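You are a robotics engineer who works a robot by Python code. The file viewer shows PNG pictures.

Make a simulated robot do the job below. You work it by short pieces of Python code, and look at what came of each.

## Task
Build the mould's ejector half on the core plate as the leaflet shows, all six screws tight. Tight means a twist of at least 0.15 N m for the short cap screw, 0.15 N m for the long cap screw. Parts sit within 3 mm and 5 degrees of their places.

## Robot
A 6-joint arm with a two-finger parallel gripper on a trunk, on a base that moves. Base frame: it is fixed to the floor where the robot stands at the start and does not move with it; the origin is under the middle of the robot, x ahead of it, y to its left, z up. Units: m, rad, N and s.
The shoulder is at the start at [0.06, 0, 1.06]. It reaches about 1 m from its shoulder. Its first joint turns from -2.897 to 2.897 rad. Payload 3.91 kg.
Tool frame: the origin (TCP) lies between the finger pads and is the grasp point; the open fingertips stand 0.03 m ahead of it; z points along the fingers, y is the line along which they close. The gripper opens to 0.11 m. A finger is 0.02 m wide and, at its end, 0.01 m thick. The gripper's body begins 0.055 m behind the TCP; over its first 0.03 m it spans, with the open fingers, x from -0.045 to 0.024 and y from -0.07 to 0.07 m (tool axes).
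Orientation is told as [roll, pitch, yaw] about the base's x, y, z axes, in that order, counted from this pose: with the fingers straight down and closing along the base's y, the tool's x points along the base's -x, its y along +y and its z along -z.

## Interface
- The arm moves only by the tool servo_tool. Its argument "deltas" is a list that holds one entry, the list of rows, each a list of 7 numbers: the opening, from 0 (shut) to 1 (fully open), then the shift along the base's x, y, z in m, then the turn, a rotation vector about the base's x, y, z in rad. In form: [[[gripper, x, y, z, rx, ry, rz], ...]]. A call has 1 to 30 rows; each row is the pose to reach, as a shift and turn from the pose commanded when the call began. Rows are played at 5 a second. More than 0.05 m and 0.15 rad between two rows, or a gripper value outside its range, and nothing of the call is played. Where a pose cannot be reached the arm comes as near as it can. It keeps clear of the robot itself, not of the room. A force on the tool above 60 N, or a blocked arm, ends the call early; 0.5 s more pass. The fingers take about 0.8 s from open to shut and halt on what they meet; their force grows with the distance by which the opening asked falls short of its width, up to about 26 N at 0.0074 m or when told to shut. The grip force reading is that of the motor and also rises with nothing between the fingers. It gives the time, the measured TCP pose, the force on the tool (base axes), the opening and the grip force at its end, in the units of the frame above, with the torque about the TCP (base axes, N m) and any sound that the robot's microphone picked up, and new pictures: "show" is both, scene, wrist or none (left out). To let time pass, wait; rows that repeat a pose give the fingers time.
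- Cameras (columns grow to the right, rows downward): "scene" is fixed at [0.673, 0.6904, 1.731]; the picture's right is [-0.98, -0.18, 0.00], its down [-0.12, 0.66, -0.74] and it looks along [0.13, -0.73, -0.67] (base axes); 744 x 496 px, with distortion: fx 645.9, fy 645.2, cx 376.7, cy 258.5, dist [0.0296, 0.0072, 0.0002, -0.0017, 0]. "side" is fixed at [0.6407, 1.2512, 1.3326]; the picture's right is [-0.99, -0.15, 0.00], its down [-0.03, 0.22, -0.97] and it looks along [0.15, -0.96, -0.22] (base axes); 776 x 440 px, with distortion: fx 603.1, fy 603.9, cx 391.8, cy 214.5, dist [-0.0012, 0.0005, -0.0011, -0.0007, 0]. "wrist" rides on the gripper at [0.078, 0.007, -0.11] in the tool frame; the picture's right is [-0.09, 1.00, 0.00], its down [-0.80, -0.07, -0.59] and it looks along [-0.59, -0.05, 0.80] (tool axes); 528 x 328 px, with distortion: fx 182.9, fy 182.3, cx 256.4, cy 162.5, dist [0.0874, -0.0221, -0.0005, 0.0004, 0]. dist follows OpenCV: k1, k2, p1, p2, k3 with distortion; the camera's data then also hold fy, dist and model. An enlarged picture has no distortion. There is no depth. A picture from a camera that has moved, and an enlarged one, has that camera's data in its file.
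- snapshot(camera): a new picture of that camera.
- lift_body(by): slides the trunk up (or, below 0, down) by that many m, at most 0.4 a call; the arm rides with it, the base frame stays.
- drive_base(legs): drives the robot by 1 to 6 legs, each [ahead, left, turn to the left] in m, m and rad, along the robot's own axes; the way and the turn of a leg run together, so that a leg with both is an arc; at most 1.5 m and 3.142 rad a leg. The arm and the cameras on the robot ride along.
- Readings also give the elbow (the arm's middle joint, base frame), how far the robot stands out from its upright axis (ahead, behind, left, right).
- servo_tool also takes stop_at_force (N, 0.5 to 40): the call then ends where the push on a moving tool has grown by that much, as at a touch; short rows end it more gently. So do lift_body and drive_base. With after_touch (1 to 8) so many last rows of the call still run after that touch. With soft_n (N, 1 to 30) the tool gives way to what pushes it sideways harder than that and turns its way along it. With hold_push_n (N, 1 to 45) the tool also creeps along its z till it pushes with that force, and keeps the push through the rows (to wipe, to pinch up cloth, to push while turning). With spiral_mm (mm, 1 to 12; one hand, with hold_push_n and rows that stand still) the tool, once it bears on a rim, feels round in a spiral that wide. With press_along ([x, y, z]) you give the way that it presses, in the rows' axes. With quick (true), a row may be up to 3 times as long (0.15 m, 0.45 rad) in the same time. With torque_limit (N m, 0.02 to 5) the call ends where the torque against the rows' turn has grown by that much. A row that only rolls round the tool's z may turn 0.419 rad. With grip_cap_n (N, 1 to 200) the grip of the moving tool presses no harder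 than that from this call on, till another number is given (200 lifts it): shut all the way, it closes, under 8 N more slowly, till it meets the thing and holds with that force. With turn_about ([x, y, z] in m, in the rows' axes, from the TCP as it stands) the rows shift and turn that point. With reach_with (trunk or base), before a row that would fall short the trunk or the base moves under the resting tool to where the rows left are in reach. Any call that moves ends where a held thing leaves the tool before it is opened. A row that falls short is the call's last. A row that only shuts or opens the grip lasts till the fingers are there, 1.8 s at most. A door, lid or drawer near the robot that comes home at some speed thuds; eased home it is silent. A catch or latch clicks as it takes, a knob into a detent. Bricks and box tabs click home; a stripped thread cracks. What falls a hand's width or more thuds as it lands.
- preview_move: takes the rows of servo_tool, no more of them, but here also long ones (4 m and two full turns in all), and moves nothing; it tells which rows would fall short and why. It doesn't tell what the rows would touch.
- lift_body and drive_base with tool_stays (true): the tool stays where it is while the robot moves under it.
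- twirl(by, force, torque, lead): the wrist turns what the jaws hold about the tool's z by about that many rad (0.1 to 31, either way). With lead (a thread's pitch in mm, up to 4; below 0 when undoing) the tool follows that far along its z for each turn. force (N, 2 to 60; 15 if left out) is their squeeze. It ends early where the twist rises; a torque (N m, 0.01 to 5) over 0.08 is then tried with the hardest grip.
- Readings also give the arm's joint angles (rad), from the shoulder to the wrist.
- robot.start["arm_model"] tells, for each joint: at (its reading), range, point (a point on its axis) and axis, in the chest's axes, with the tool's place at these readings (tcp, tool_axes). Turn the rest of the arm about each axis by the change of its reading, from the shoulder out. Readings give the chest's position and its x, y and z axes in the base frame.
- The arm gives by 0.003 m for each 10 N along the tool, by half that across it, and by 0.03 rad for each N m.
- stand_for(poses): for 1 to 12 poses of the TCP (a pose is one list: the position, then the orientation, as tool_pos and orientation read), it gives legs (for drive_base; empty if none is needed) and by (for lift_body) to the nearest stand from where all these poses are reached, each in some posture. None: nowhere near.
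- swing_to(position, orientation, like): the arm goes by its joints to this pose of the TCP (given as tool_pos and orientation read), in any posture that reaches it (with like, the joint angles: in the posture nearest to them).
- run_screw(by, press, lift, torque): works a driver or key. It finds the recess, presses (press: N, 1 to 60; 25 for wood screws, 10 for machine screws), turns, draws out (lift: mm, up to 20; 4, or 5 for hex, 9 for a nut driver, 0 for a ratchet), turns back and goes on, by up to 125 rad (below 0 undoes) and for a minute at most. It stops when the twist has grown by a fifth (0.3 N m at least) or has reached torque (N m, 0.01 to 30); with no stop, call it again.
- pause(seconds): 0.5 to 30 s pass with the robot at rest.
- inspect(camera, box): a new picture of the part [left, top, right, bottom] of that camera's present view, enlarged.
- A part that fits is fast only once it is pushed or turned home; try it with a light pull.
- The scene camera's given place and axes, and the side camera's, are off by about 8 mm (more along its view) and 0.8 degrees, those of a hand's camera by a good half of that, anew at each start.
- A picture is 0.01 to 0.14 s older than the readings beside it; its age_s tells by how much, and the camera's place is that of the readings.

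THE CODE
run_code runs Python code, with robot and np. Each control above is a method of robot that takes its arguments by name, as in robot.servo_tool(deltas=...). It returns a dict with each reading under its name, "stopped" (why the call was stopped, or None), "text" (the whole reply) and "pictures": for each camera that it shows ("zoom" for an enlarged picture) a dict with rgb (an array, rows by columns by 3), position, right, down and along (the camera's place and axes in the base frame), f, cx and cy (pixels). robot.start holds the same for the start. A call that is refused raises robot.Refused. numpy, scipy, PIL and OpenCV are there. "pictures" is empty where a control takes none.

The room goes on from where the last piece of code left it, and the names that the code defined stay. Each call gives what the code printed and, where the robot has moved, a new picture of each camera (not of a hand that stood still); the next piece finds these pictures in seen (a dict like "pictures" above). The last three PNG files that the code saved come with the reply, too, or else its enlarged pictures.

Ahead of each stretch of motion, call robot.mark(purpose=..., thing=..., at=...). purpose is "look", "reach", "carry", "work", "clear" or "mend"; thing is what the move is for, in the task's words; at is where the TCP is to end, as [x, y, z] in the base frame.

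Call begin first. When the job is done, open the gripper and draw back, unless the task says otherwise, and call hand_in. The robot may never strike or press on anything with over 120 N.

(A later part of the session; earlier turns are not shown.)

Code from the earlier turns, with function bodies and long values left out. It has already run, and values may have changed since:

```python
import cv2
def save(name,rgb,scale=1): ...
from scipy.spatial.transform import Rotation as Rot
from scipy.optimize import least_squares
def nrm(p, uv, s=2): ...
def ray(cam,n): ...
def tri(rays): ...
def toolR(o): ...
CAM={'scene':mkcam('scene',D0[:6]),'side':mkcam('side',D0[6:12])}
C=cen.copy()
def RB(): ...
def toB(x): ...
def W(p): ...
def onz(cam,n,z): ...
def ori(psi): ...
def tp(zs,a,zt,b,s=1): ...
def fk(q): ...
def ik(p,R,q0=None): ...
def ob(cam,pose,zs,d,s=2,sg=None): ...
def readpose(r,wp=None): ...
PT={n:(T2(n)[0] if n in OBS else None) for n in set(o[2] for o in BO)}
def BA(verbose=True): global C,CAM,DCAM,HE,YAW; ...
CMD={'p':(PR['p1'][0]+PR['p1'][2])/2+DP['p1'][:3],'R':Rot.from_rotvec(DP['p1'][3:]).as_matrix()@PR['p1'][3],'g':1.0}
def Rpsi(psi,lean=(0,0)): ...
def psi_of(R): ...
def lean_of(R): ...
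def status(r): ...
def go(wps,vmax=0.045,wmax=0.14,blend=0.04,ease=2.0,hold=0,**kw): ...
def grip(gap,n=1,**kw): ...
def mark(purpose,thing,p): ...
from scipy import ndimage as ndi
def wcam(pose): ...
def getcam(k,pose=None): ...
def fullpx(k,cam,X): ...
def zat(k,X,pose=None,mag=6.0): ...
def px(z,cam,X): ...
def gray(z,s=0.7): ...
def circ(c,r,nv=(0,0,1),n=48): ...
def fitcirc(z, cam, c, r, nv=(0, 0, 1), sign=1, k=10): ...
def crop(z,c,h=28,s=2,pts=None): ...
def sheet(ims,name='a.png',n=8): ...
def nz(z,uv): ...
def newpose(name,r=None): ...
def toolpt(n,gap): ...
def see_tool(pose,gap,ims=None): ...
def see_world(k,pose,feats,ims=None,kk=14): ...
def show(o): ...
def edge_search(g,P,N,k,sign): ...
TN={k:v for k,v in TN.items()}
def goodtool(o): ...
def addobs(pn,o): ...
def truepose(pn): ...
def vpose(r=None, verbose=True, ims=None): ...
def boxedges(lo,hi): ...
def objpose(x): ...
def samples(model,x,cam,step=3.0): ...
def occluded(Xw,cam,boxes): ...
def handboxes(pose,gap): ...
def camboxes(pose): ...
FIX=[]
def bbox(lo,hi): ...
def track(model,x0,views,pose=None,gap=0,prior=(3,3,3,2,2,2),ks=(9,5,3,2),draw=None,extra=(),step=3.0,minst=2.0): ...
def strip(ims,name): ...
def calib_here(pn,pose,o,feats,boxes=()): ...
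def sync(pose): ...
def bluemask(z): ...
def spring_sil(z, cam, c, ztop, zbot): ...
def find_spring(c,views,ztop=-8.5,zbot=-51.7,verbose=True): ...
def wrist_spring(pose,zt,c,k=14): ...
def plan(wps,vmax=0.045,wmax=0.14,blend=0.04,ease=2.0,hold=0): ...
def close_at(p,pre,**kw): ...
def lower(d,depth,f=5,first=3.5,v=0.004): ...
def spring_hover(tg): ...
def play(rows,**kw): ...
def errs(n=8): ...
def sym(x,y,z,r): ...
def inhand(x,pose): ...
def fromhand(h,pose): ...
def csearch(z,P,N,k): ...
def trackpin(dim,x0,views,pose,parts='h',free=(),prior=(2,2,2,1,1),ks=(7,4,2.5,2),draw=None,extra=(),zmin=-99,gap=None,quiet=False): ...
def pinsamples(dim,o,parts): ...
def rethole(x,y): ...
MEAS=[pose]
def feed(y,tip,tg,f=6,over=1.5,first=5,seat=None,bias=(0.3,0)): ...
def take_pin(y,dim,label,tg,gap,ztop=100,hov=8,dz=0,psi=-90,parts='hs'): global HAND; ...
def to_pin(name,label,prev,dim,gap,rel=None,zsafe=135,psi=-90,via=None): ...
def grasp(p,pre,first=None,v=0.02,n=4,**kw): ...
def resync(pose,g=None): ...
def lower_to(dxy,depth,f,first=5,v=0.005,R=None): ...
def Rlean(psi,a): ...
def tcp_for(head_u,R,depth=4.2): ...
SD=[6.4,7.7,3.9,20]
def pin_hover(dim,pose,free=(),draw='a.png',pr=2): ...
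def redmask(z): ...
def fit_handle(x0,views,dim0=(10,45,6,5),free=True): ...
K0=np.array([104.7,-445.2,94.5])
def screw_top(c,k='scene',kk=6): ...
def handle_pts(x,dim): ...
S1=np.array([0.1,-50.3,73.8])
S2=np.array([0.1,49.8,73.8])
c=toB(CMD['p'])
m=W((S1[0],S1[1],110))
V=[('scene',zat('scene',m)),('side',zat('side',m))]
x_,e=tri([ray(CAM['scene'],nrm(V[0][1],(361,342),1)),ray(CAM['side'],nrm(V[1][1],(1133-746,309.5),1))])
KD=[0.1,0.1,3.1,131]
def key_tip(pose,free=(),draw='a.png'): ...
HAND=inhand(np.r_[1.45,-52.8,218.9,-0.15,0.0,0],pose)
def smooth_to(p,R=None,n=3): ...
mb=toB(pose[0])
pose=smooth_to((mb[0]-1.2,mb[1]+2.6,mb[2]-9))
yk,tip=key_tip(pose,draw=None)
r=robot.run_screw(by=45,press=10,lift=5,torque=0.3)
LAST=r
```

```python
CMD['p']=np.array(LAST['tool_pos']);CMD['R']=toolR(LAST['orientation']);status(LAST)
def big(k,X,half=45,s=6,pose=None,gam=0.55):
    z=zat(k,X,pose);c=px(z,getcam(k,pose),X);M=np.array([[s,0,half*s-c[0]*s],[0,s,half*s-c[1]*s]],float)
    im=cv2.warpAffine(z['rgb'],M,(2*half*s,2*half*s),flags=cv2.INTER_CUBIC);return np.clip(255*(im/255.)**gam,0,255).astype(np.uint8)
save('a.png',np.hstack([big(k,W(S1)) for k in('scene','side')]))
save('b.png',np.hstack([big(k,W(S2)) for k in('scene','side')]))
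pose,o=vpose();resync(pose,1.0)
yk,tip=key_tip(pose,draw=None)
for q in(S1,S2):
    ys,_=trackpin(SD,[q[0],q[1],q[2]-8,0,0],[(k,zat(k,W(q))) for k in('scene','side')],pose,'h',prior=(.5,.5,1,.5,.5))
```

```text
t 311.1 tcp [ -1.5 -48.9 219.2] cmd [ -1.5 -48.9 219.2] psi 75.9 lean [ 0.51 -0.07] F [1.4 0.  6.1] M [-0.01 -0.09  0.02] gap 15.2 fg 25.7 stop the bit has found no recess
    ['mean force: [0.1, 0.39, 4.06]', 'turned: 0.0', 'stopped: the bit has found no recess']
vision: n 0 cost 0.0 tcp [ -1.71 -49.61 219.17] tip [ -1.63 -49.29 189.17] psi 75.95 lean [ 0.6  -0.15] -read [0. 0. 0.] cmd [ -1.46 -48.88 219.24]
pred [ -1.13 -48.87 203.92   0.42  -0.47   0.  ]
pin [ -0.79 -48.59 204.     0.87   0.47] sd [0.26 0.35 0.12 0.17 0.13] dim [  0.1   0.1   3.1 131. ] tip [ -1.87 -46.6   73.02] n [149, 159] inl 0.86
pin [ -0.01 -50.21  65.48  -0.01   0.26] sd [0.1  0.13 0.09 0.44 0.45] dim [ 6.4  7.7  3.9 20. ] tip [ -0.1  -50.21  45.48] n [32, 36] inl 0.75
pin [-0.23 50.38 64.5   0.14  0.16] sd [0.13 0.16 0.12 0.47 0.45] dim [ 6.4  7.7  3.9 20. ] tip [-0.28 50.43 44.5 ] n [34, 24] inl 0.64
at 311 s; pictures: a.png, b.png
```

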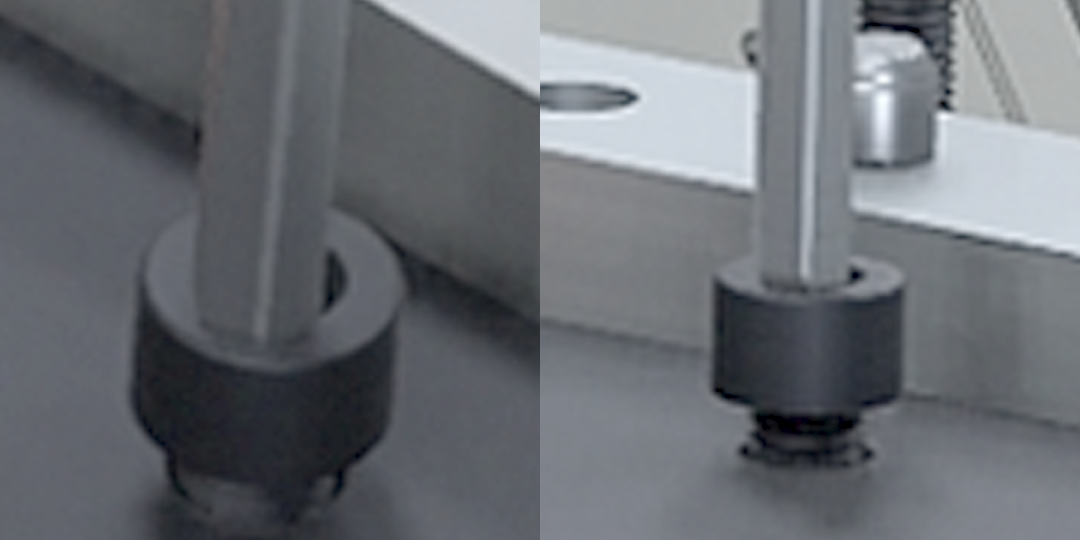

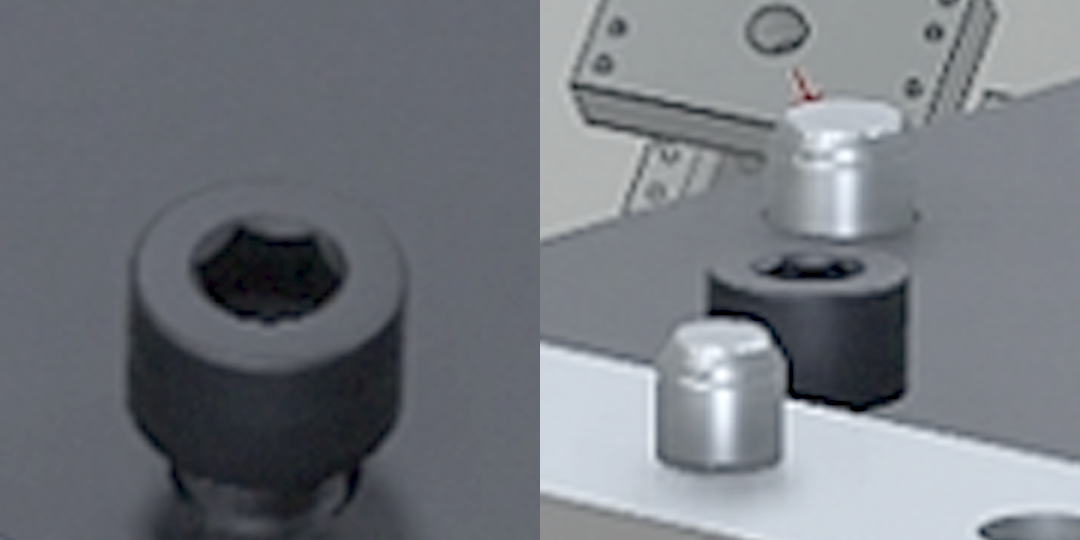

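```python
def roll_rows(p_end,dpsi,Rfix=None,step=0.38,zfirst=False,minrows=3):
    # turn about the vertical by dpsi (deg) while shifting the TCP to p_end
    a=np.radians(dpsi);n=max(minrows,int(np.ceil(abs(a)/step))+1);t=np.linspace(0,1,n+1)[1:];ta=1/n
    u=np.where(t<ta,t*t/(2*ta),np.where(t>1-ta,1-ta-(1-t)**2/(2*ta),t-ta/2))/(1-ta);return u,a
def hexsamples(o,L):
    v=[np.array([np.cos(a),np.sin(a),0])*3.44 for a in np.radians(60*np.arange(6))];d=np.r_[o[:2],0]/np.linalg.norm(o[:2]);e=np.array([-d[1],d[0],0]);S=[];T=[];B=[]
    for i in(np.argmax([p@e for p in v]),np.argmin([p@e for p in v])):
        for zz in np.arange(1.5,L,1.5):S.append(v[i]+[0,0,zz]);T.append([0,0,1.]);B.append(0.5)
    for i in range(6):
        a,b=v[i],v[(i+1)%6]
        if (a+b)@d/np.linalg.norm(a+b)>0.3:
            for t in np.linspace(.15,.85,5):S.append((a+(b-a)*t)*0.92);T.append((b-a)/3.44);B.append(1.5)
    return np.array(S),np.array(T),np.array(B)
def track_key(tip0,tilt0,psi,pose,draw=None,prior=(1.5,1.5,1.5,.5,.5),zmin=-99,L=95,ks=(8,5,3,2)):
    y=np.r_[tip0,tilt0].astype(float);y0=y.copy();V=[(k,zat(k,W(np.array(tip0)+[0,0,40]))) for k in('scene','side')]
    def geo(y,S):
        p,R=objpose(np.r_[y,0]);R=R@Rot.from_euler('z',psi,degrees=True).as_matrix();return p+S@R.T/1000,R,p
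    for k in ks:
        M=[]
        for kc,z in V:
            cam=CAM[kc];_,R,p=geo(y,np.zeros((1,3)));S,T,B=hexsamples(R.T@(cam[0]-p)*1000,L);Xw=geo(y,S)[0]
            P=px(z,cam,Xw);Tt=px(z,cam,Xw+T@R.T*1e-4)-P;N=np.c_[Tt[:,1],-Tt[:,0]];N/=np.linalg.norm(N,axis=1)[:,None]
            H,Wd=z['rgb'].shape[:2];ok=(P[:,0]>k+2)&(P[:,1]>k+2)&(P[:,0]<Wd-k-3)&(P[:,1]<H-k-3)&(toB(Xw)[:,2]>zmin)
            ok&=~occluded(Xw,cam,[bbox(*b) for b in FIX]+handboxes(pose,0.015)+camboxes(pose));off,st=csearch(z,P,N,k);ok&=st>2.5
            M.append((cam,z,S[ok],(P+N*off[:,None])[ok],N[ok],(np.minimum(st/10,1))[ok],B[ok]))
        f=lambda y:np.concatenate([((px(z,cam,geo(y,S)[0])-Q)*N).sum(1)*w/(0.15*k+0.2) for cam,z,S,Q,N,w,B in M]);Bw=np.concatenate([m[6] for m in M])
        def ff(y):e=f(y);return np.r_[Bw*np.sign(e)*np.sqrt(np.log1p(e*e)),(y-y0)/prior]
        s=least_squares(ff,y,x_scale=0.1);y=s.x
    print('key tip',y.round(2),'sd',np.sqrt(np.diag(np.linalg.inv(s.jac.T@s.jac))).round(2),'n',[len(m[2]) for m in M],'inl',round(float((np.abs(f(y))<1.5).mean()),2))
    if draw:
        ims=[]
        for cam,z,S,Q,N,w,B in M:
            c=px(z,cam,W(y[:3]-[0,0,3]));sc,h=5,45;im=cv2.warpAffine(z['rgb'],np.array([[sc,0,(h-c[0])*sc],[0,sc,(h-c[1])*sc]],float),(2*h*sc,2*h*sc),flags=cv2.INTER_CUBIC);im=np.clip(255*(im/255.)**.55,0,255).astype(np.uint8)
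            for a in (px(z,cam,geo(y,S)[0])-c+h)*sc:cv2.circle(im,(int(a[0]),int(a[1])),1,(0,255,0),-1)
            ims.append(im)
        strip(ims,draw)
    return y
def socket(c,ztop,draw=None):
    # rectified view of the head's top in the scene camera: hex angle from the outline of the dark recess
    z=zat('scene',W((c[0],c[1],ztop)));g=gray(z,0.5);u=np.arange(-8,8,0.05);X,Y=np.meshgrid(u,u)
    P=px(z,CAM['scene'],C+np.stack([X+c[0],Y+c[1],0*X+ztop],-1)@RB().T/1000);I=ndi.map_coordinates(g,[P[...,1],P[...,0]],order=3)
    return I
pose=MEAS[0];mb=toB(pose[0]);mark('mend','hex key',(0,-50.3,227))
u,a=roll_rows(None,150-psi_of(CMD['R']));Rn=Rpsi(150);d=W((mb[0]+1.4,mb[1]-1.2,mb[2]+8.5))-CMD['p']
Rlev=Rpsi(psi_of(CMD['R']));w0=Rot.from_matrix(Rlev@CMD['R'].T)
rows=[[0,0,0,0.004,0,0,0]]+[[0,float(d[0]*t),float(d[1]*t),float(0.004+(d[2]-0.004)*min(1,2*t))]+[float(v) for v in (Rot.from_rotvec([0,0,a*t])*Rot.from_rotvec(w0.as_rotvec()*t)).as_rotvec()] for t in np.linspace(0,1,11)[1:]**1*1.0]
r=play(rows);pose,o=vpose();resync(pose)
x0=fromhand(HAND,pose);tip0=toB(pose[0]+pose[1]@(HAND[0]+HAND[1]@[0,0,-0.131]));print(tip0)
yk=track_key(tip0,(0,0),psi_of(pose[1]),pose,draw='a.png',prior=(2,2,1,1,1))
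I=np.hstack([socket((0.05,-50.25),73.2),socket((0.05,49.9),73.2)]);save('b.png',np.clip(255*(I/70).clip(0,1)**.7,0,255)[::-1])
```

```text
t 313.7 tcp [  0.7 -50.2 225.1] cmd [ -0.3 -50.8 227.7] psi 149.5 lean [0.22 0.27] F [-0.3  0.4 -1.3] M [-0.02  0.03  0.01] gap 15.2 fg 26.0 stop None
    ["joints allow a turn about the tool's z of: [5.411, -0.524]"]
vision: n 0 cost 0.0 tcp [  0.22 -51.3  225.39] tip [ -0.   -51.28 195.39] psi 149.63 lean [0.03 0.43] -read [0. 0. 0.] cmd [ -0.31 -50.81 227.67]
[ -0.6676 -49.9351  79.1491]
key tip [ -1.08 -50.02  79.58  -0.51  -0.  ] sd [0.09 0.11 0.08 0.76 0.56] n [138, 138] inl 0.94
at 314 s; pictures: scene, wrist, side, a.png, b.png
```

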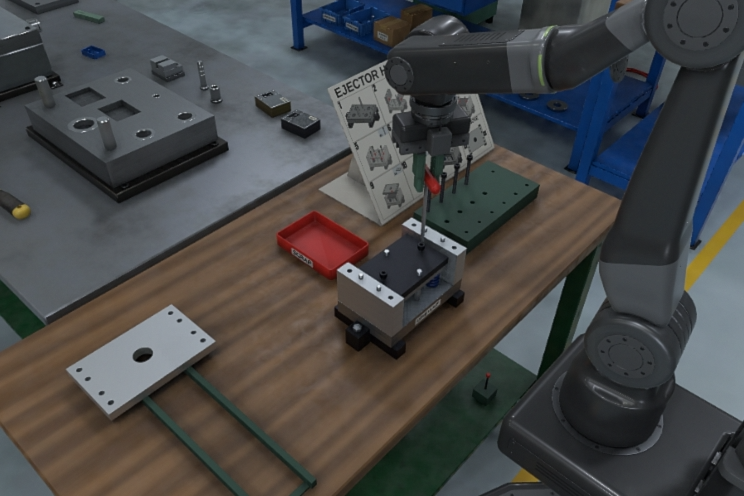

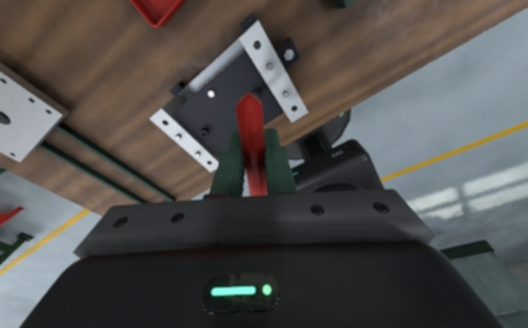

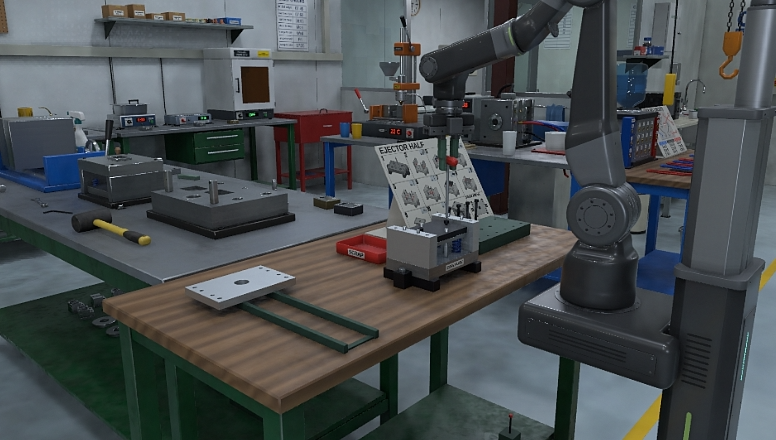

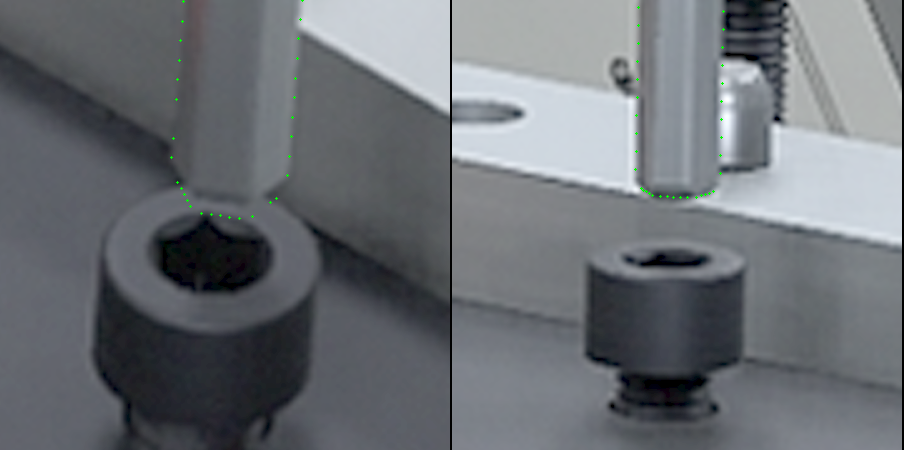

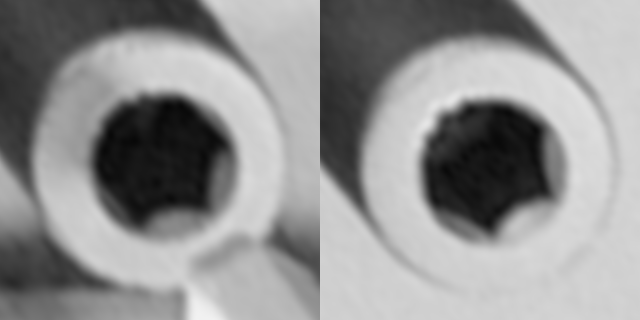

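```python
KT=np.array([-0.0009,-0.0004,0.146]);KTS=[]
def key_insert(tip,tg,psi_new,ztop,f=5,depth=5.5):
    Rn=Rot.from_rotvec([0,0,np.radians(psi_new-PSI[0])]).as_matrix()@CMD['R']
    d=RB()@np.r_[np.array(tg)-tip[:2],0]/1000-(Rn-CMD['R'])@KT;w=np.radians(psi_new-PSI[0]);h=(tip[2]-ztop)/1000
    n=max(2,int(np.ceil(abs(w)/0.14)));rows=[]
    for t in np.linspace(0,1,n+1)[1:]:rows.append([0,d[0]*t,d[1]*t,-max(h-0.002,0)*t,0,0,w*t])
    for zz in np.linspace(max(h-0.002,0),h+depth/1000,4)[1:]:rows.append([0,d[0],d[1],-zz,0,0,w])
    z0=toB(LAST['tool_pos'])[2];r=play([[float(v) for v in x] for x in rows],stop_at_force=f);CMD['R']=Rn;PSI[0]=psi_new
    pose,o=vpose(verbose=False);resync(pose,1.0);sunk=ztop-(toB(pose[0])[2]-KT[2]*1e3);print('tip below head top',round(sunk,2));return pose,sunk
def note_tip(yk,pose):
    global KT
    KTS.append(pose[1].T@(W(yk[:3])-pose[0]));KT=np.mean(KTS[-5:]+[KT],0);print('tip in hand',(KTS[-1]*1e3).round(2),(KT*1e3).round(2))
PSI=[psi_of(pose[1])];note_tip(yk,pose)
mark('work','first short cap screw',(0,-50.3,214))
pose,sunk=key_insert(yk[:3],(0.25,-50.45),135,73.2)
save('a.png',np.hstack([big(k,W(S1),s=5) for k in('scene','side')]))
```

```text
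tip in hand [ -0.79  -0.93 145.82] [ -0.85  -0.66 145.91]
t 315.0 tcp [  0.8 -49.  214.7] cmd [  1.2 -51.7 213.8] psi 135.2 lean [-0.12 -0.04] F [0.5 0.3 0.1] M [0.05 0.1  0.  ] gap 15.2 fg 25.7 stop None
    ["joints allow a turn about the tool's z of: [5.236, -0.698]"]
tip below head top 4.7
at 315 s; pictures: scene, wrist, side, a.png
```

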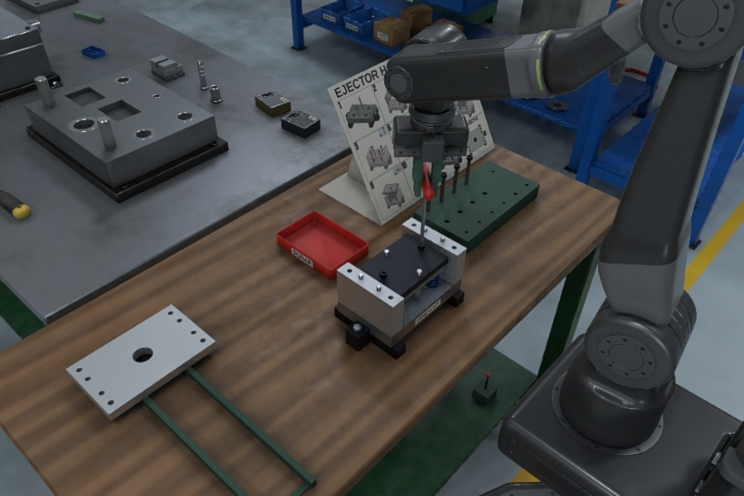

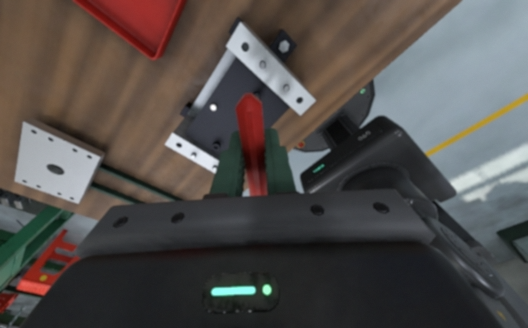

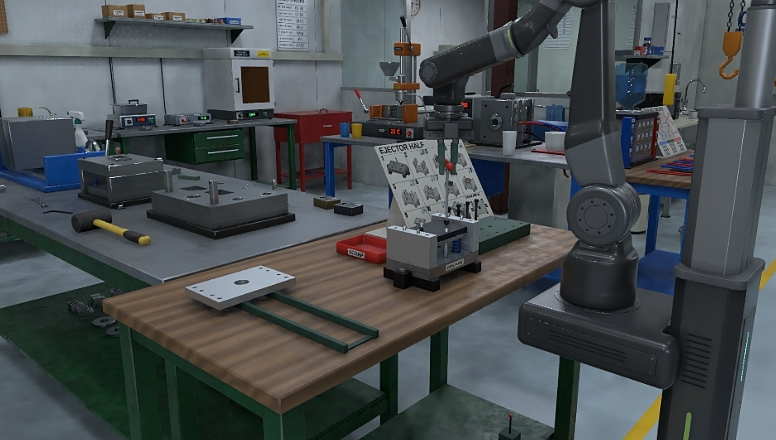

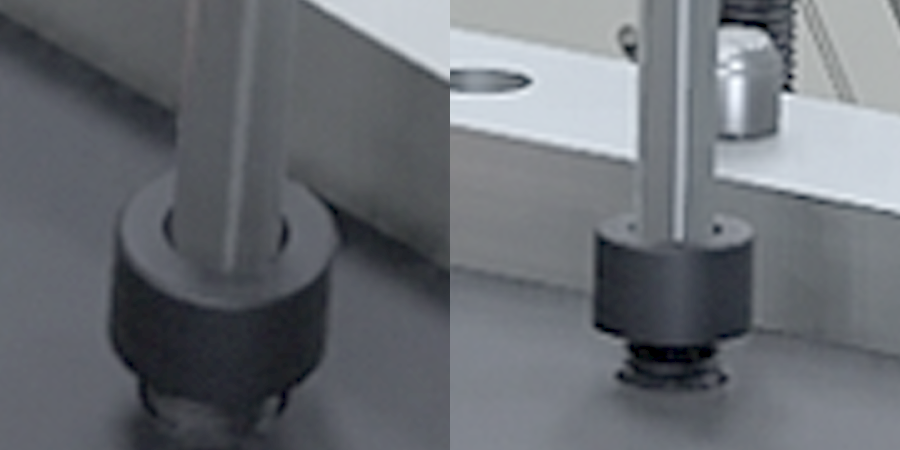

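```python
def head_z(c,lo,hi,cams=('scene','side')):
    # height of the head's top from its rim (front arc: top lighter than side; in the scene camera also the far arc's ends)
    out=[]
    for k in cams:
        z=zat(k,W((c[0],c[1],(lo+hi)/2)));g=np.sqrt(gray(z,0.6)+2);o=toB(CAM[k][0]);a0=np.arctan2(o[1]-c[1],o[0]-c[0]);a=a0+np.radians(np.linspace(-55,55,31))
        zs=np.arange(lo,hi,0.02);S=[]
        for zz in zs:
            P=px(z,CAM[k],C+np.c_[c[0]+6.3*np.cos(a),c[1]+6.3*np.sin(a),0*a+zz]@RB().T/1000)
            f=lambda d:ndi.map_coordinates(g,[P[:,1]+d,P[:,0]],order=1);S.append(np.median(f(-1.2)-f(1.2)))
        S=ndi.gaussian_filter1d(np.array(S),4);out.append((round(zs[S.argmax()],2),round(S.max(),2)))
    return out
def stroke(deg,step=0.36,limit=0.25,lead=1.25,extra=0.0,ease=True,**kw):
    a=-np.radians(deg);n=int(np.ceil(abs(a)/step))+(1 if ease else 0);t=np.linspace(0,1,n+1)[1:];ta=1/n
    u=np.where(t<ta,t*t/(2*ta),np.where(t>1-ta,1-ta-(1-t)**2/(2*ta),t-ta/2))/(1-ta) if ease and n>2 else t
    R0=CMD['R'].copy();ax=-R0[:,2];rows=[];p0=psi_of(toolR(LAST['orientation']))
    for x in u:
        R=Rot.from_rotvec(ax*a*x).as_matrix();d=(R0-R@R0)@KT;d[2]=-(lead*deg/360+extra)*x/1000
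        rows.append([0]+[float(v) for v in d]+[float(v) for v in ax*a*x])
    r=play(rows,torque_limit=limit,**kw) if limit else play(rows,**kw)
    pn=psi_of(toolR(r['orientation']));exp=PSI[0]-deg;got=pn+360*np.round((exp-pn)/360) if not r['stopped'] else PSI[0]-((PSI[0]-pn+5)%360-5)
    if r['stopped']:CMD['R']=Rot.from_rotvec(ax*np.radians(got-PSI[0])).as_matrix()@R0;PSI[0]=got
    else:PSI[0]=exp
    return r
print(head_z((0.1,-50.3),66,76),head_z((0.05,49.9),66,76))
r=stroke(285)
print(PSI,head_z((0.1,-50.3),66,76))
save('a.png',np.hstack([big(k,W(S1),s=5) for k in('scene','side')]))
```

```text
[(np.float64(73.02), np.float64(2.43)), (np.float64(73.3), np.float64(3.4))] [(np.float64(73.46), np.float64(2.5)), (np.float64(73.76), np.float64(4.17))]
t 318.7 tcp [  2.8 -49.5 213.8] cmd [  1.8 -48.1 213.4] psi -149.9 lean [0.1  0.06] F [-0.7 -0.2  1. ] M [-0.04  0.06 -0.01] gap 15.2 fg 26.3 stop None
    ["joints allow a turn about the tool's z of: [0.175, -5.76]"]
[-150] [(np.float64(72.06), np.float64(2.37)), (np.float64(72.32), np.float64(3.22))]
at 319 s; pictures: scene, wrist, side, a.png
```

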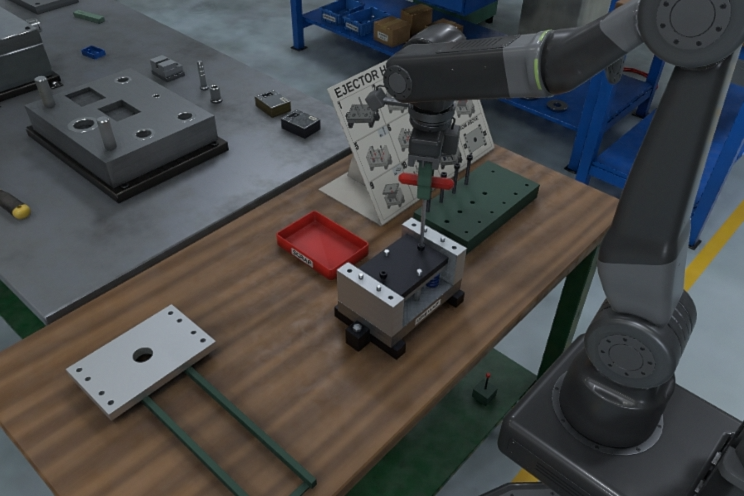

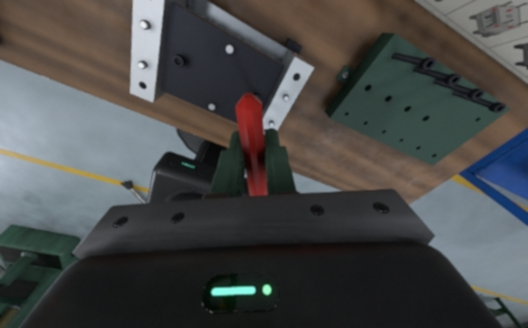

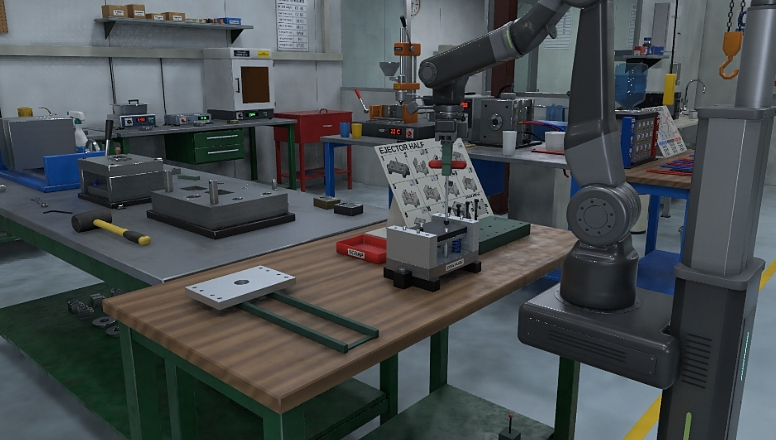

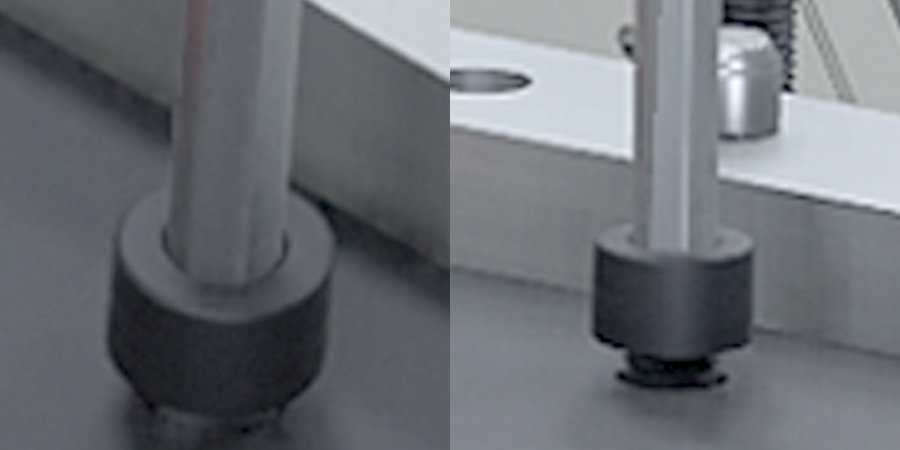

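```python
def rewind(deg,c,ztop,lift=None,draw=None):
    # lift the tip 3 mm over the head and roll back, keeping the tip over the screw
    R0=CMD['R'].copy();ax=-R0[:,2];a=np.radians(deg);n=int(np.ceil(abs(a)/0.38))+1;t=np.linspace(0,1,n+1)[1:];ta=1/n
    u=np.where(t<ta,t*t/(2*ta),np.where(t>1-ta,1-ta-(1-t)**2/(2*ta),t-ta/2))/(1-ta) if n>2 else t
    up=(ztop+3.5+KT[2]*1e3-toB(CMD['p'])[2])/1000;rows=[[0,0,0,up,0,0,0]]
    for x in u:
        R=Rot.from_rotvec(ax*a*x).as_matrix();d=(R0-R@R0)@KT;d[2]=up;rows.append([0]+[float(v) for v in d]+[float(v) for v in ax*a*x])
    play([[float(v) for v in x] for x in rows]);PSI[0]+=deg
    pose,o=vpose(verbose=False);resync(pose)
    yk=track_key(toB(pose[0]+pose[1]@KT),(0,0),PSI[0],pose,draw=draw,prior=(1.5,1.5,1,1,1));note_tip(yk,pose);return yk
def hz(c,lo,hi):
    o=head_z(c,lo,hi);print('head top',[float(a[0]) for a in o]);return float(np.mean([a[0] for a in o]))
def cycle(c,zt,back,deg,**kw):
    yk=rewind(back,c,zt,draw='a.png');assert np.linalg.norm(yk[:2]-c)<3.5
    pose,sunk=key_insert(yk[:3],c,PSI[0],zt);assert sunk>2.8,'not in the socket'
    r=stroke(deg,**kw);return hz(c,zt-3,zt+1.5),r
c1=np.array([0.15,-50.35]);zt=72.2
zt,r=cycle(c1,zt,302,302)
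if not r['stopped']: zt,r=cycle(c1,zt,302,302)
save('b.png',np.hstack([big(k,W(S1),s=5) for k in('scene','side')]))
```

```text
t 322.2 tcp [  2.3 -49.4 220.1] cmd [  1.2 -49.  221.6] psi 152.3 lean [-0.12  0.26] F [ 0.4 -1.3 -1.2] M [ 0.   -0.02  0.  ] gap 15.2 fg 26.4 stop None
    ["joints allow a turn about the tool's z of: [5.411, -0.349]"]
key tip [  1.1  -50.79  73.65   0.28   0.45] sd [0.08 0.1  0.09 0.76 0.56] n [139, 138] inl 0.88
tip in hand [  0.41   0.14 147.26] [ -0.41  -0.48 146.33]
t 323.5 tcp [  1.4 -50.1 214.1] cmd [  0.7 -49.5 214.1] psi 151.9 lean [-0.23  0.19] F [ 0.5 -1.2  0. ] M [-0.15 -0.07  0.01] gap 15.2 fg 26.8 stop None
    ["joints allow a turn about the tool's z of: [5.411, -0.349]"]
tip below head top 4.58
t 327.1 tcp [  1.6 -50.  211. ] cmd [  1.8 -49.4 212.9] psi -149.9 lean [-0.02  0.38] F [-0.4 -1.  -2.1] M [-0.03  0.12 -0.01] gap 15.2 fg 25.9 stop None
    ["joints allow a turn about the tool's z of: [0.175, -5.76]"]
head top [70.9, 71.28]
t 330.9 tcp [  1.8 -49.2 220.5] cmd [  1.3 -49.8 220.9] psi 152.3 lean [0.11 0.2 ] F [-0.3 -0.1 -0.9] M [ 0.02 -0.02  0.01] gap 15.2 fg 26.4 stop None
    ["joints allow a turn about the tool's z of: [5.411, -0.349]"]
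key tip [  2.75 -52.53  72.     0.74   0.36] sd [0.08 0.11 0.1  0.76 0.55] n [136, 135] inl 0.87
tip in hand [  2.52   1.54 148.67] [  0.43   0.07 147.02]
t 332.5 tcp [ -0.3 -47.  217.9] cmd [ -0.3 -47.  217.9] psi 152.0 lean [0.05 0.1 ] F [0.4 0.8 0. ] M [ 0.01  0.01 -0.02] gap 15.2 fg 25.6 stop stopped in row 5: the force on the tool changed by as much as was asked; the commanded pose now lies on the row's line, as far along as the tool got
    ["joints allow a turn about the tool's z of: [5.411, -0.349]", "stopped in row 5: the force on the tool changed by as much as was asked; the commanded pose now lies on the row's line, as far along as the tool got"]
tip below head top -0.04
Traceback (most recent call last):
  File "code71", line 20, in <module>
    if not r['stopped']: zt,r=cycle(c1,zt,302,302)
                              ~~~~~^^^^^^^^^^^^^^^
  File "code71", line 16, in cycle
    pose,sunk=key_insert(yk[:3],c,PSI[0],zt);assert sunk>2.8,'not in the socket'
                                                    ^^^^^^^^
AssertionError: not in the socket
at 333 s; pictures: scene, wrist, side, a.png
```

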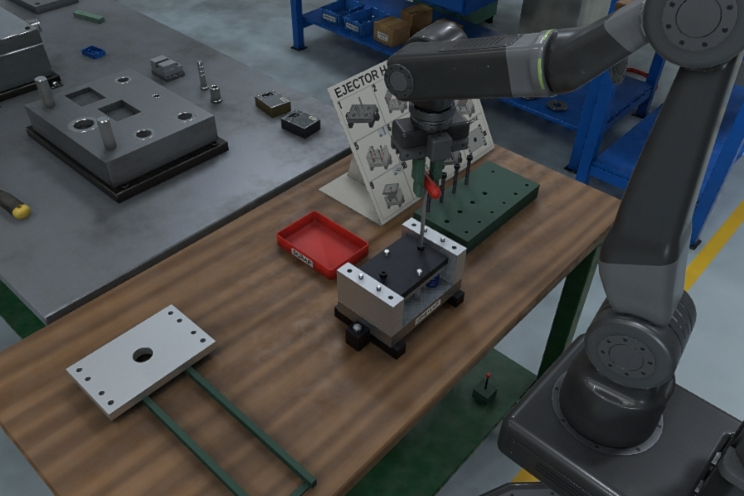

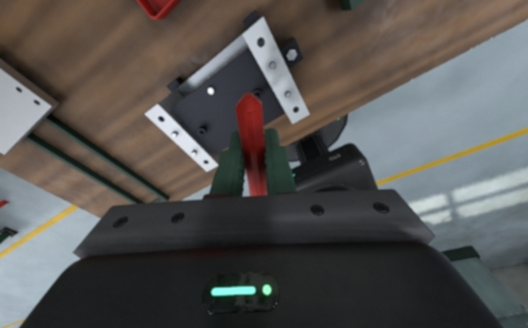

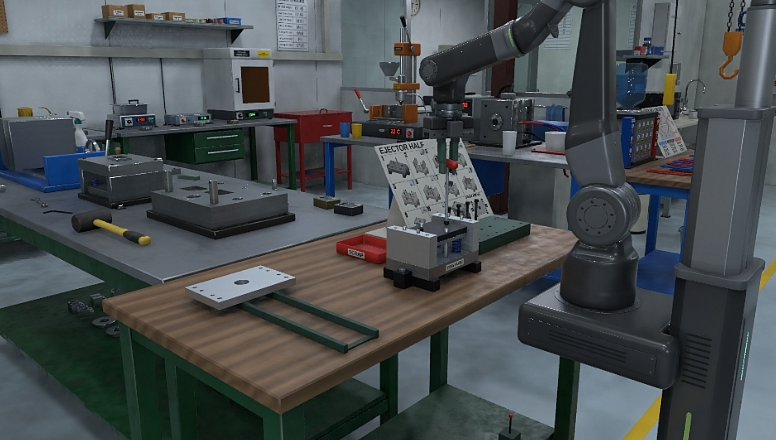

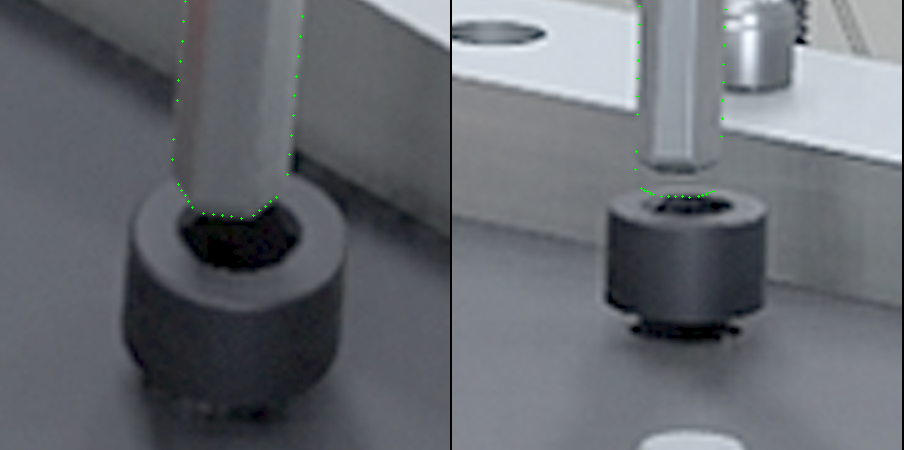

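```python
KT=np.array([-0.0007,-0.0006,0.1460]);KTS=[]
def hexsamples(o,L):
    v=[np.array([np.cos(a),np.sin(a),0])*3.44 for a in np.radians(60*np.arange(6))];d=np.r_[o[:2],0]/np.linalg.norm(o[:2]);e=np.array([-d[1],d[0],0]);S=[];T=[];B=[]
    for i in(np.argmax([p@e for p in v]),np.argmin([p@e for p in v])):
        for zz in np.arange(2,L,1.5):S.append(v[i]+[0,0,zz]);T.append([0,0,1.]);B.append(0.5)
    for i in range(6):
        a,b=v[i],v[(i+1)%6]
        if (a+b)@d/np.linalg.norm(a+b)>0.45:
            for t in np.linspace(.1,.9,6):S.append((a+(b-a)*t)*0.78);T.append((b-a)/3.44);B.append(1.2)
    return np.array(S),np.array(T),np.array(B)
def rewind(deg,c,ztop,draw=None,h=5.5,shift=(0,0)):
    R0=CMD['R'].copy();ax=-R0[:,2];a=np.radians(deg);n=int(np.ceil(abs(a)/0.38))+1;t=np.linspace(0,1,n+1)[1:];ta=1/n
    u=np.where(t<ta,t*t/(2*ta),np.where(t>1-ta,1-ta-(1-t)**2/(2*ta),t-ta/2))/(1-ta) if n>2 else t
    up=(ztop+h+KT[2]*1e3-toB(CMD['p'])[2])/1000;rows=[[0,0,0,up,0,0,0]];sh=RB()@np.r_[shift,0]/1000
    for x in u:
        R=Rot.from_rotvec(ax*a*x).as_matrix();d=(R0-R@R0)@KT+sh*x;d[2]=up;rows.append([0]+[float(v) for v in d]+[float(v) for v in ax*a*x])
    play([[float(v) for v in x] for x in rows]);PSI[0]+=deg
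    return look_key(draw)
def look_key(draw=None):
    pose,o=vpose(verbose=False);resync(pose);t0=toB(pose[0]+pose[1]@KT)
    yk=track_key(t0,(0,0),PSI[0],pose,draw=draw,prior=(1,1,0.7,.7,.7),ks=(5,3,2))
    assert np.linalg.norm(yk[:3]-t0)<2.3,('fit far from prediction',t0)
    note_tip(yk,pose);return yk
mark('mend','hex key',(0,-50.3,222))
yk=rewind(0,c1,71.1,draw='a.png',shift=(1.2,-1.8))
```

```text
t 333.2 tcp [  0.5 -48.8 222.5] cmd [  0.2 -49.  222.6] psi 152.1 lean [0.05 0.1 ] F [ 0.4  0.1 -0.8] M [-0.01 -0.01 -0.02] gap 15.2 fg 25.6 stop None
    ["joints allow a turn about the tool's z of: [5.411, -0.349]"]
key tip [ -2.14 -47.05  78.92   0.21  -0.04] sd [0.09 0.13 0.1  0.57 0.41] n [129, 136] inl 0.96
Traceback (most recent call last):
  File "code72", line 26, in <module>
    yk=rewind(0,c1,71.1,draw='a.png',shift=(1.2,-1.8))
  File "code72", line 19, in rewind
    return look_key(draw)
  File "code72", line 23, in look_key
    assert np.linalg.norm(yk[:3]-t0)<2.3,('fit far from prediction',t0)
           ^^^^^^^^^^^^^^^^^^^^^^^^^^^^^
AssertionError: ('fit far from prediction', array([ -1.1148, -48.4672,  77.0601]))
at 333 s; pictures: scene, wrist, side, a.png
```

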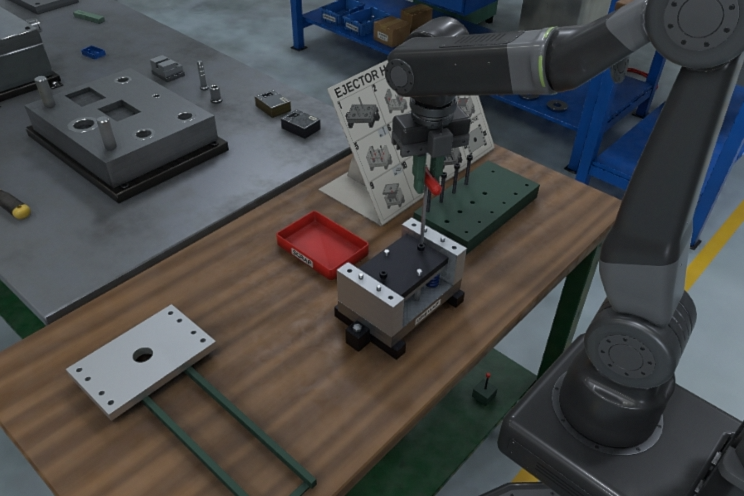

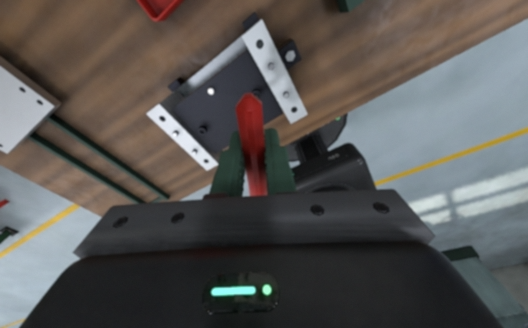

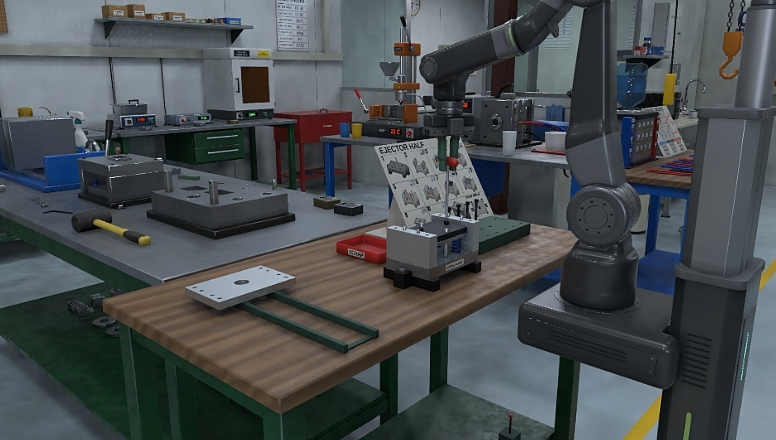

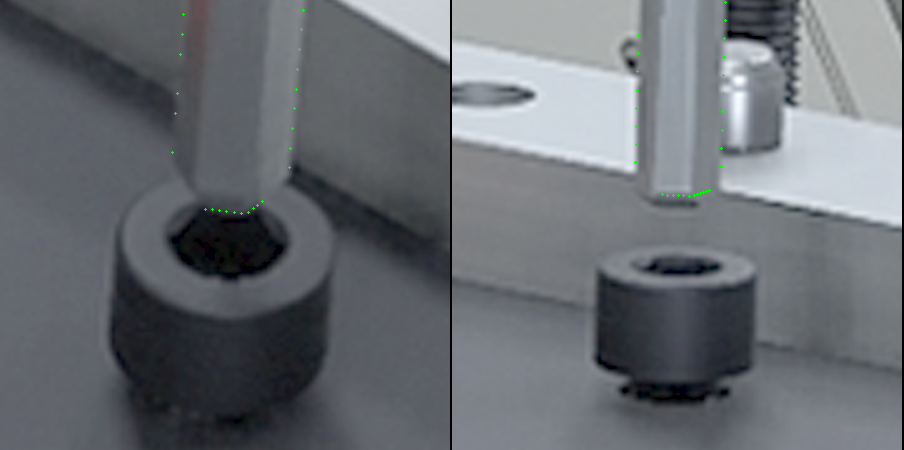

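```python
def hexsamples(o,L,kc):
    v=[np.array([np.cos(a),np.sin(a),0])*3.44 for a in np.radians(60*np.arange(6))];d=np.r_[o[:2],0]/np.linalg.norm(o[:2]);e=np.array([-d[1],d[0],0]);S=[];T=[];B=[];G=[]
    for i in(np.argmax([p@e for p in v]),np.argmin([p@e for p in v])):
        for zz in np.arange(2,L,1.5):S.append(v[i]+[0,0,zz]);T.append([0,0,1.]);B.append(0.5);G.append(0)
    for i in range(6):
        a,b=v[i],v[(i+1)%6]
        if (a+b)@d/np.linalg.norm(a+b)>0.45:
            for t in np.linspace(.1,.9,6):
                p=a+(b-a)*t;S.append(p*0.78);T.append((b-a)/3.44);B.append(1.2);G.append(1 if kc=='side' else -1)
                if kc=='side':S.append(p+[0,0,0.75]);T.append((b-a)/3.44);B.append(1.2);G.append(-1)
    return np.array(S),np.array(T),np.array(B),np.array(G)
def track_key(tip0,tilt0,psi,pose,draw=None,prior=(1.5,1.5,1.5,.5,.5),zmin=-99,L=95,ks=(8,5,3,2)):
    y=np.r_[tip0,tilt0].astype(float);y0=y.copy();V=[(k,zat(k,W(np.array(tip0)+[0,0,40]))) for k in('scene','side')]
    def geo(y,S):
        p,R=objpose(np.r_[y,0]);R=R@Rot.from_euler('z',psi,degrees=True).as_matrix();return p+S@R.T/1000,R,p
    for k in ks:
        M=[]
        for kc,z in V:
            cam=CAM[kc];_,R,p=geo(y,np.zeros((1,3)));S,T,B,G=hexsamples(R.T@(cam[0]-p)*1000,L,kc);Xw=geo(y,S)[0]
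            P=px(z,cam,Xw);Tt=px(z,cam,Xw+T@R.T*1e-4)-P;N=np.c_[Tt[:,1],-Tt[:,0]];N/=np.linalg.norm(N,axis=1)[:,None];N[(G!=0)&(N[:,1]<0)]*=-1
            H,Wd=z['rgb'].shape[:2];ok=(P[:,0]>k+2)&(P[:,1]>k+2)&(P[:,0]<Wd-k-3)&(P[:,1]<H-k-3)&(toB(Xw)[:,2]>zmin)
            ok&=~occluded(Xw,cam,[bbox(*b) for b in FIX]+handboxes(pose,0.015)+camboxes(pose));off,st=csearch(z,P,N,k)
            m=G!=0;off[m],st[m]=edge_search(gray(z,0.5),P[m],N[m],k,G[m]);ok&=st>2.0
            M.append((cam,z,S[ok],(P+N*off[:,None])[ok],N[ok],(np.minimum(st/8,1))[ok],B[ok]))
        f=lambda y:np.concatenate([((px(z,cam,geo(y,S)[0])-Q)*N).sum(1)*w/(0.15*k+0.2) for cam,z,S,Q,N,w,B in M]);Bw=np.concatenate([m[6] for m in M])
        def ff(y):e=f(y);return np.r_[Bw*np.sign(e)*np.sqrt(np.log1p(e*e)),(y-y0)/prior]
        s=least_squares(ff,y,x_scale=0.1);y=s.x
    print('key tip',y.round(2),'pred',y0[:3].round(2),'inl',round(float((np.abs(f(y))<1.5).mean()),2))
    if draw:
        ims=[]
        for cam,z,S,Q,N,w,B in M:
            c=px(z,cam,W(y[:3]-[0,0,5]));sc,h=4,42;im=cv2.warpAffine(z['rgb'],np.array([[sc,0,(h-c[0])*sc],[0,sc,(h-c[1])*sc]],float),(2*h*sc,2*h*sc),flags=cv2.INTER_CUBIC);im=np.clip(255*(im/255.)**.55,0,255).astype(np.uint8)
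            for a in (px(z,cam,geo(y,S)[0])-c+h)*sc:cv2.circle(im,(int(round(a[0])),int(round(a[1]))),1,(0,255,0),-1)
            ims.append(im)
        strip(ims,draw)
    return y
def look_key(draw=None,again=False):
    pose,o=vpose(verbose=False)
    if not again:resync(pose)
    t0=toB(pose[0]+pose[1]@KT)
    yk=track_key(t0,(0,0),PSI[0],pose,draw=draw,prior=(1,1,0.7,.7,.7),ks=(5,3,2))
    assert np.linalg.norm(yk[:3]-t0)<2.5,('fit far from prediction',t0)
    note_tip(yk,pose);return yk
yk=look_key('a.png',again=True)
```

```text
Traceback (most recent call last):
  File "code73", line 42, in look_key
    yk=track_key(t0,(0,0),PSI[0],pose,draw=draw,prior=(1,1,0.7,.7,.7),ks=(5,3,2))
  File "code73", line 24, in track_key
    m=G!=0;off[m],st[m]=edge_search(gray(z,0.5),P[m],N[m],k,G[m]);ok&=st>2.0
                        ~~~~~~~~~~~^^^^^^^^^^^^^^^^^^^^^^^^^^^^^^
  File "code18", line 4, in edge_search
    o,s=_es(g,P,N,k,sign);return o,np.clip(s,1e-3,None)
        ~~~^^^^^^^^^^^^^^
  File "code17", line 23, in edge_search
    G=np.abs(G) if sign==0 else G*(np.asarray(sign)[:,None] if np.ndim(sign) else sign)
                   ^^^^^^^
ValueError: The truth value of an array with more than one element is ambiguous. Use a.any() or a.all()
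at 333 s; pictures: 716_zoom.png, 717_zoom.png, 718_zoom.png
```

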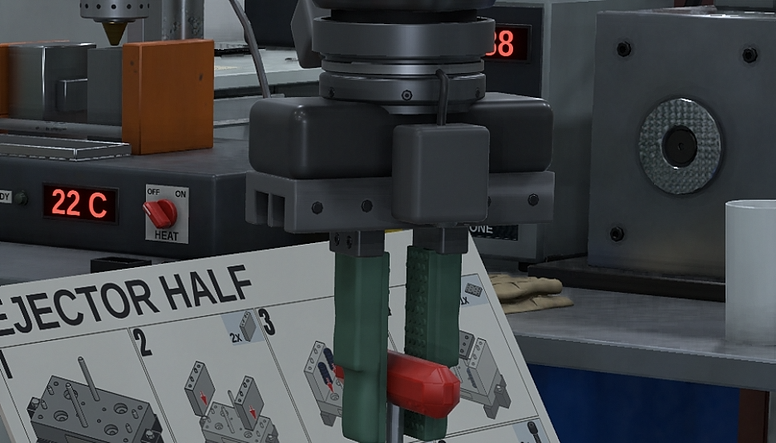

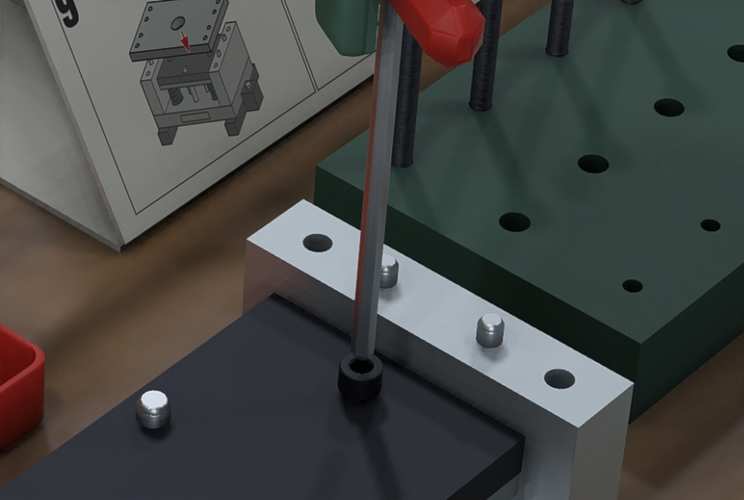

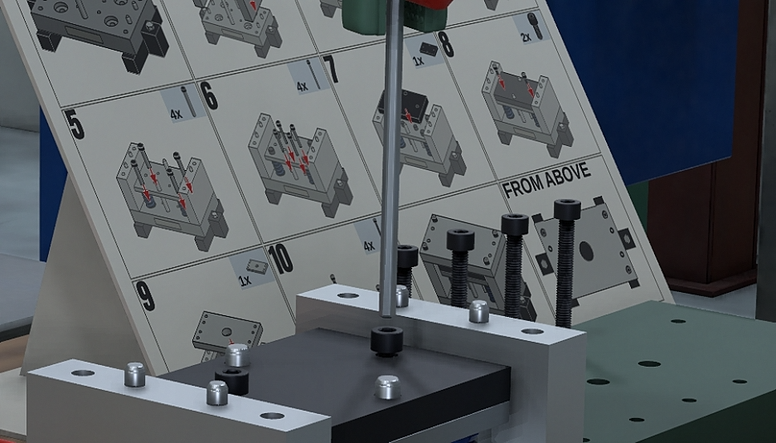

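```python
_es2=edge_search
def edge_search(g,P,N,k,sign):
    if np.ndim(sign):
        o,s=_es2(g,P,N*np.asarray(sign)[:,None],k,1);return o*sign,s
    return _es2(g,P,N,k,sign)
for i in(1,2,3,4):PT['bb%d'%i]=PT['bs%d'%i]*[-1,1,1];TN['bb%d'%i]=(-1,0,0)
pose,o=vpose()
yk=look_key('a.png',again=True)
```

```text
vision: n 6 cost 1.1 tcp [ -0.11 -50.01 223.51] tip [ -0.26 -49.93 193.51] psi 152.23 lean [0.15 0.28] -read [-0.08 -0.38  0.45] cmd [  0.   -49.53 222.99]
key tip [ -1.26 -48.3   77.56   0.24  -0.01] pred [ -1.16 -48.76  77.51] inl 0.93
tip in hand [ -1.    -0.96 145.95] [ -0.85  -0.78 145.98]
at 333 s; pictures: a.png
```

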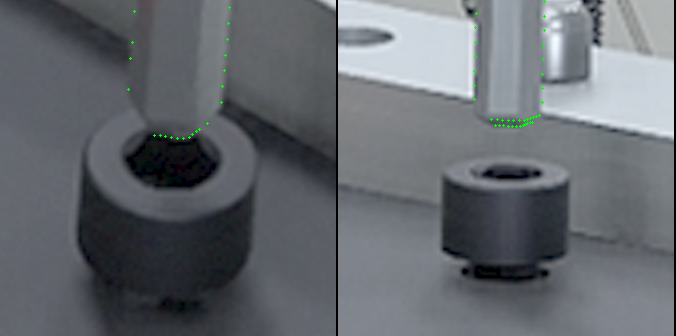

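```python
zt=71.1;mark('work','first short cap screw',(0,-50.3,212))
pose,sunk=key_insert(yk[:3],c1,PSI[0],zt);assert sunk>2.8
r=stroke(302);zt=hz(c1,zt-3,zt+1.5)
save('b.png',np.hstack([big(k,W(S1-[0,0,5]),s=4) for k in('scene','side')]))
```

```text
t 334.6 tcp [  2.4 -52.5 216.6] cmd [  2.4 -52.5 216.6] psi 152.0 lean [0.05 0.1 ] F [-0.1  0.1  1.1] M [0.01 0.02 0.02] gap 15.2 fg 26.1 stop stopped in row 5: the force on the tool changed by as much as was asked; the commanded pose now lies on the row's line, as far along as the tool got
    ["joints allow a turn about the tool's z of: [5.411, -0.349]", "stopped in row 5: the force on the tool changed by as much as was asked; the commanded pose now lies on the row's line, as far along as the tool got"]
tip below head top -0.67
Traceback (most recent call last):
  File "code75", line 3, in <module>
    pose,sunk=key_insert(yk[:3],c1,PSI[0],zt);assert sunk>2.8
                                                     ^^^^^^^^
AssertionError
at 335 s; pictures: scene, wrist, side, 729_zoom.png, 730_zoom.png
```

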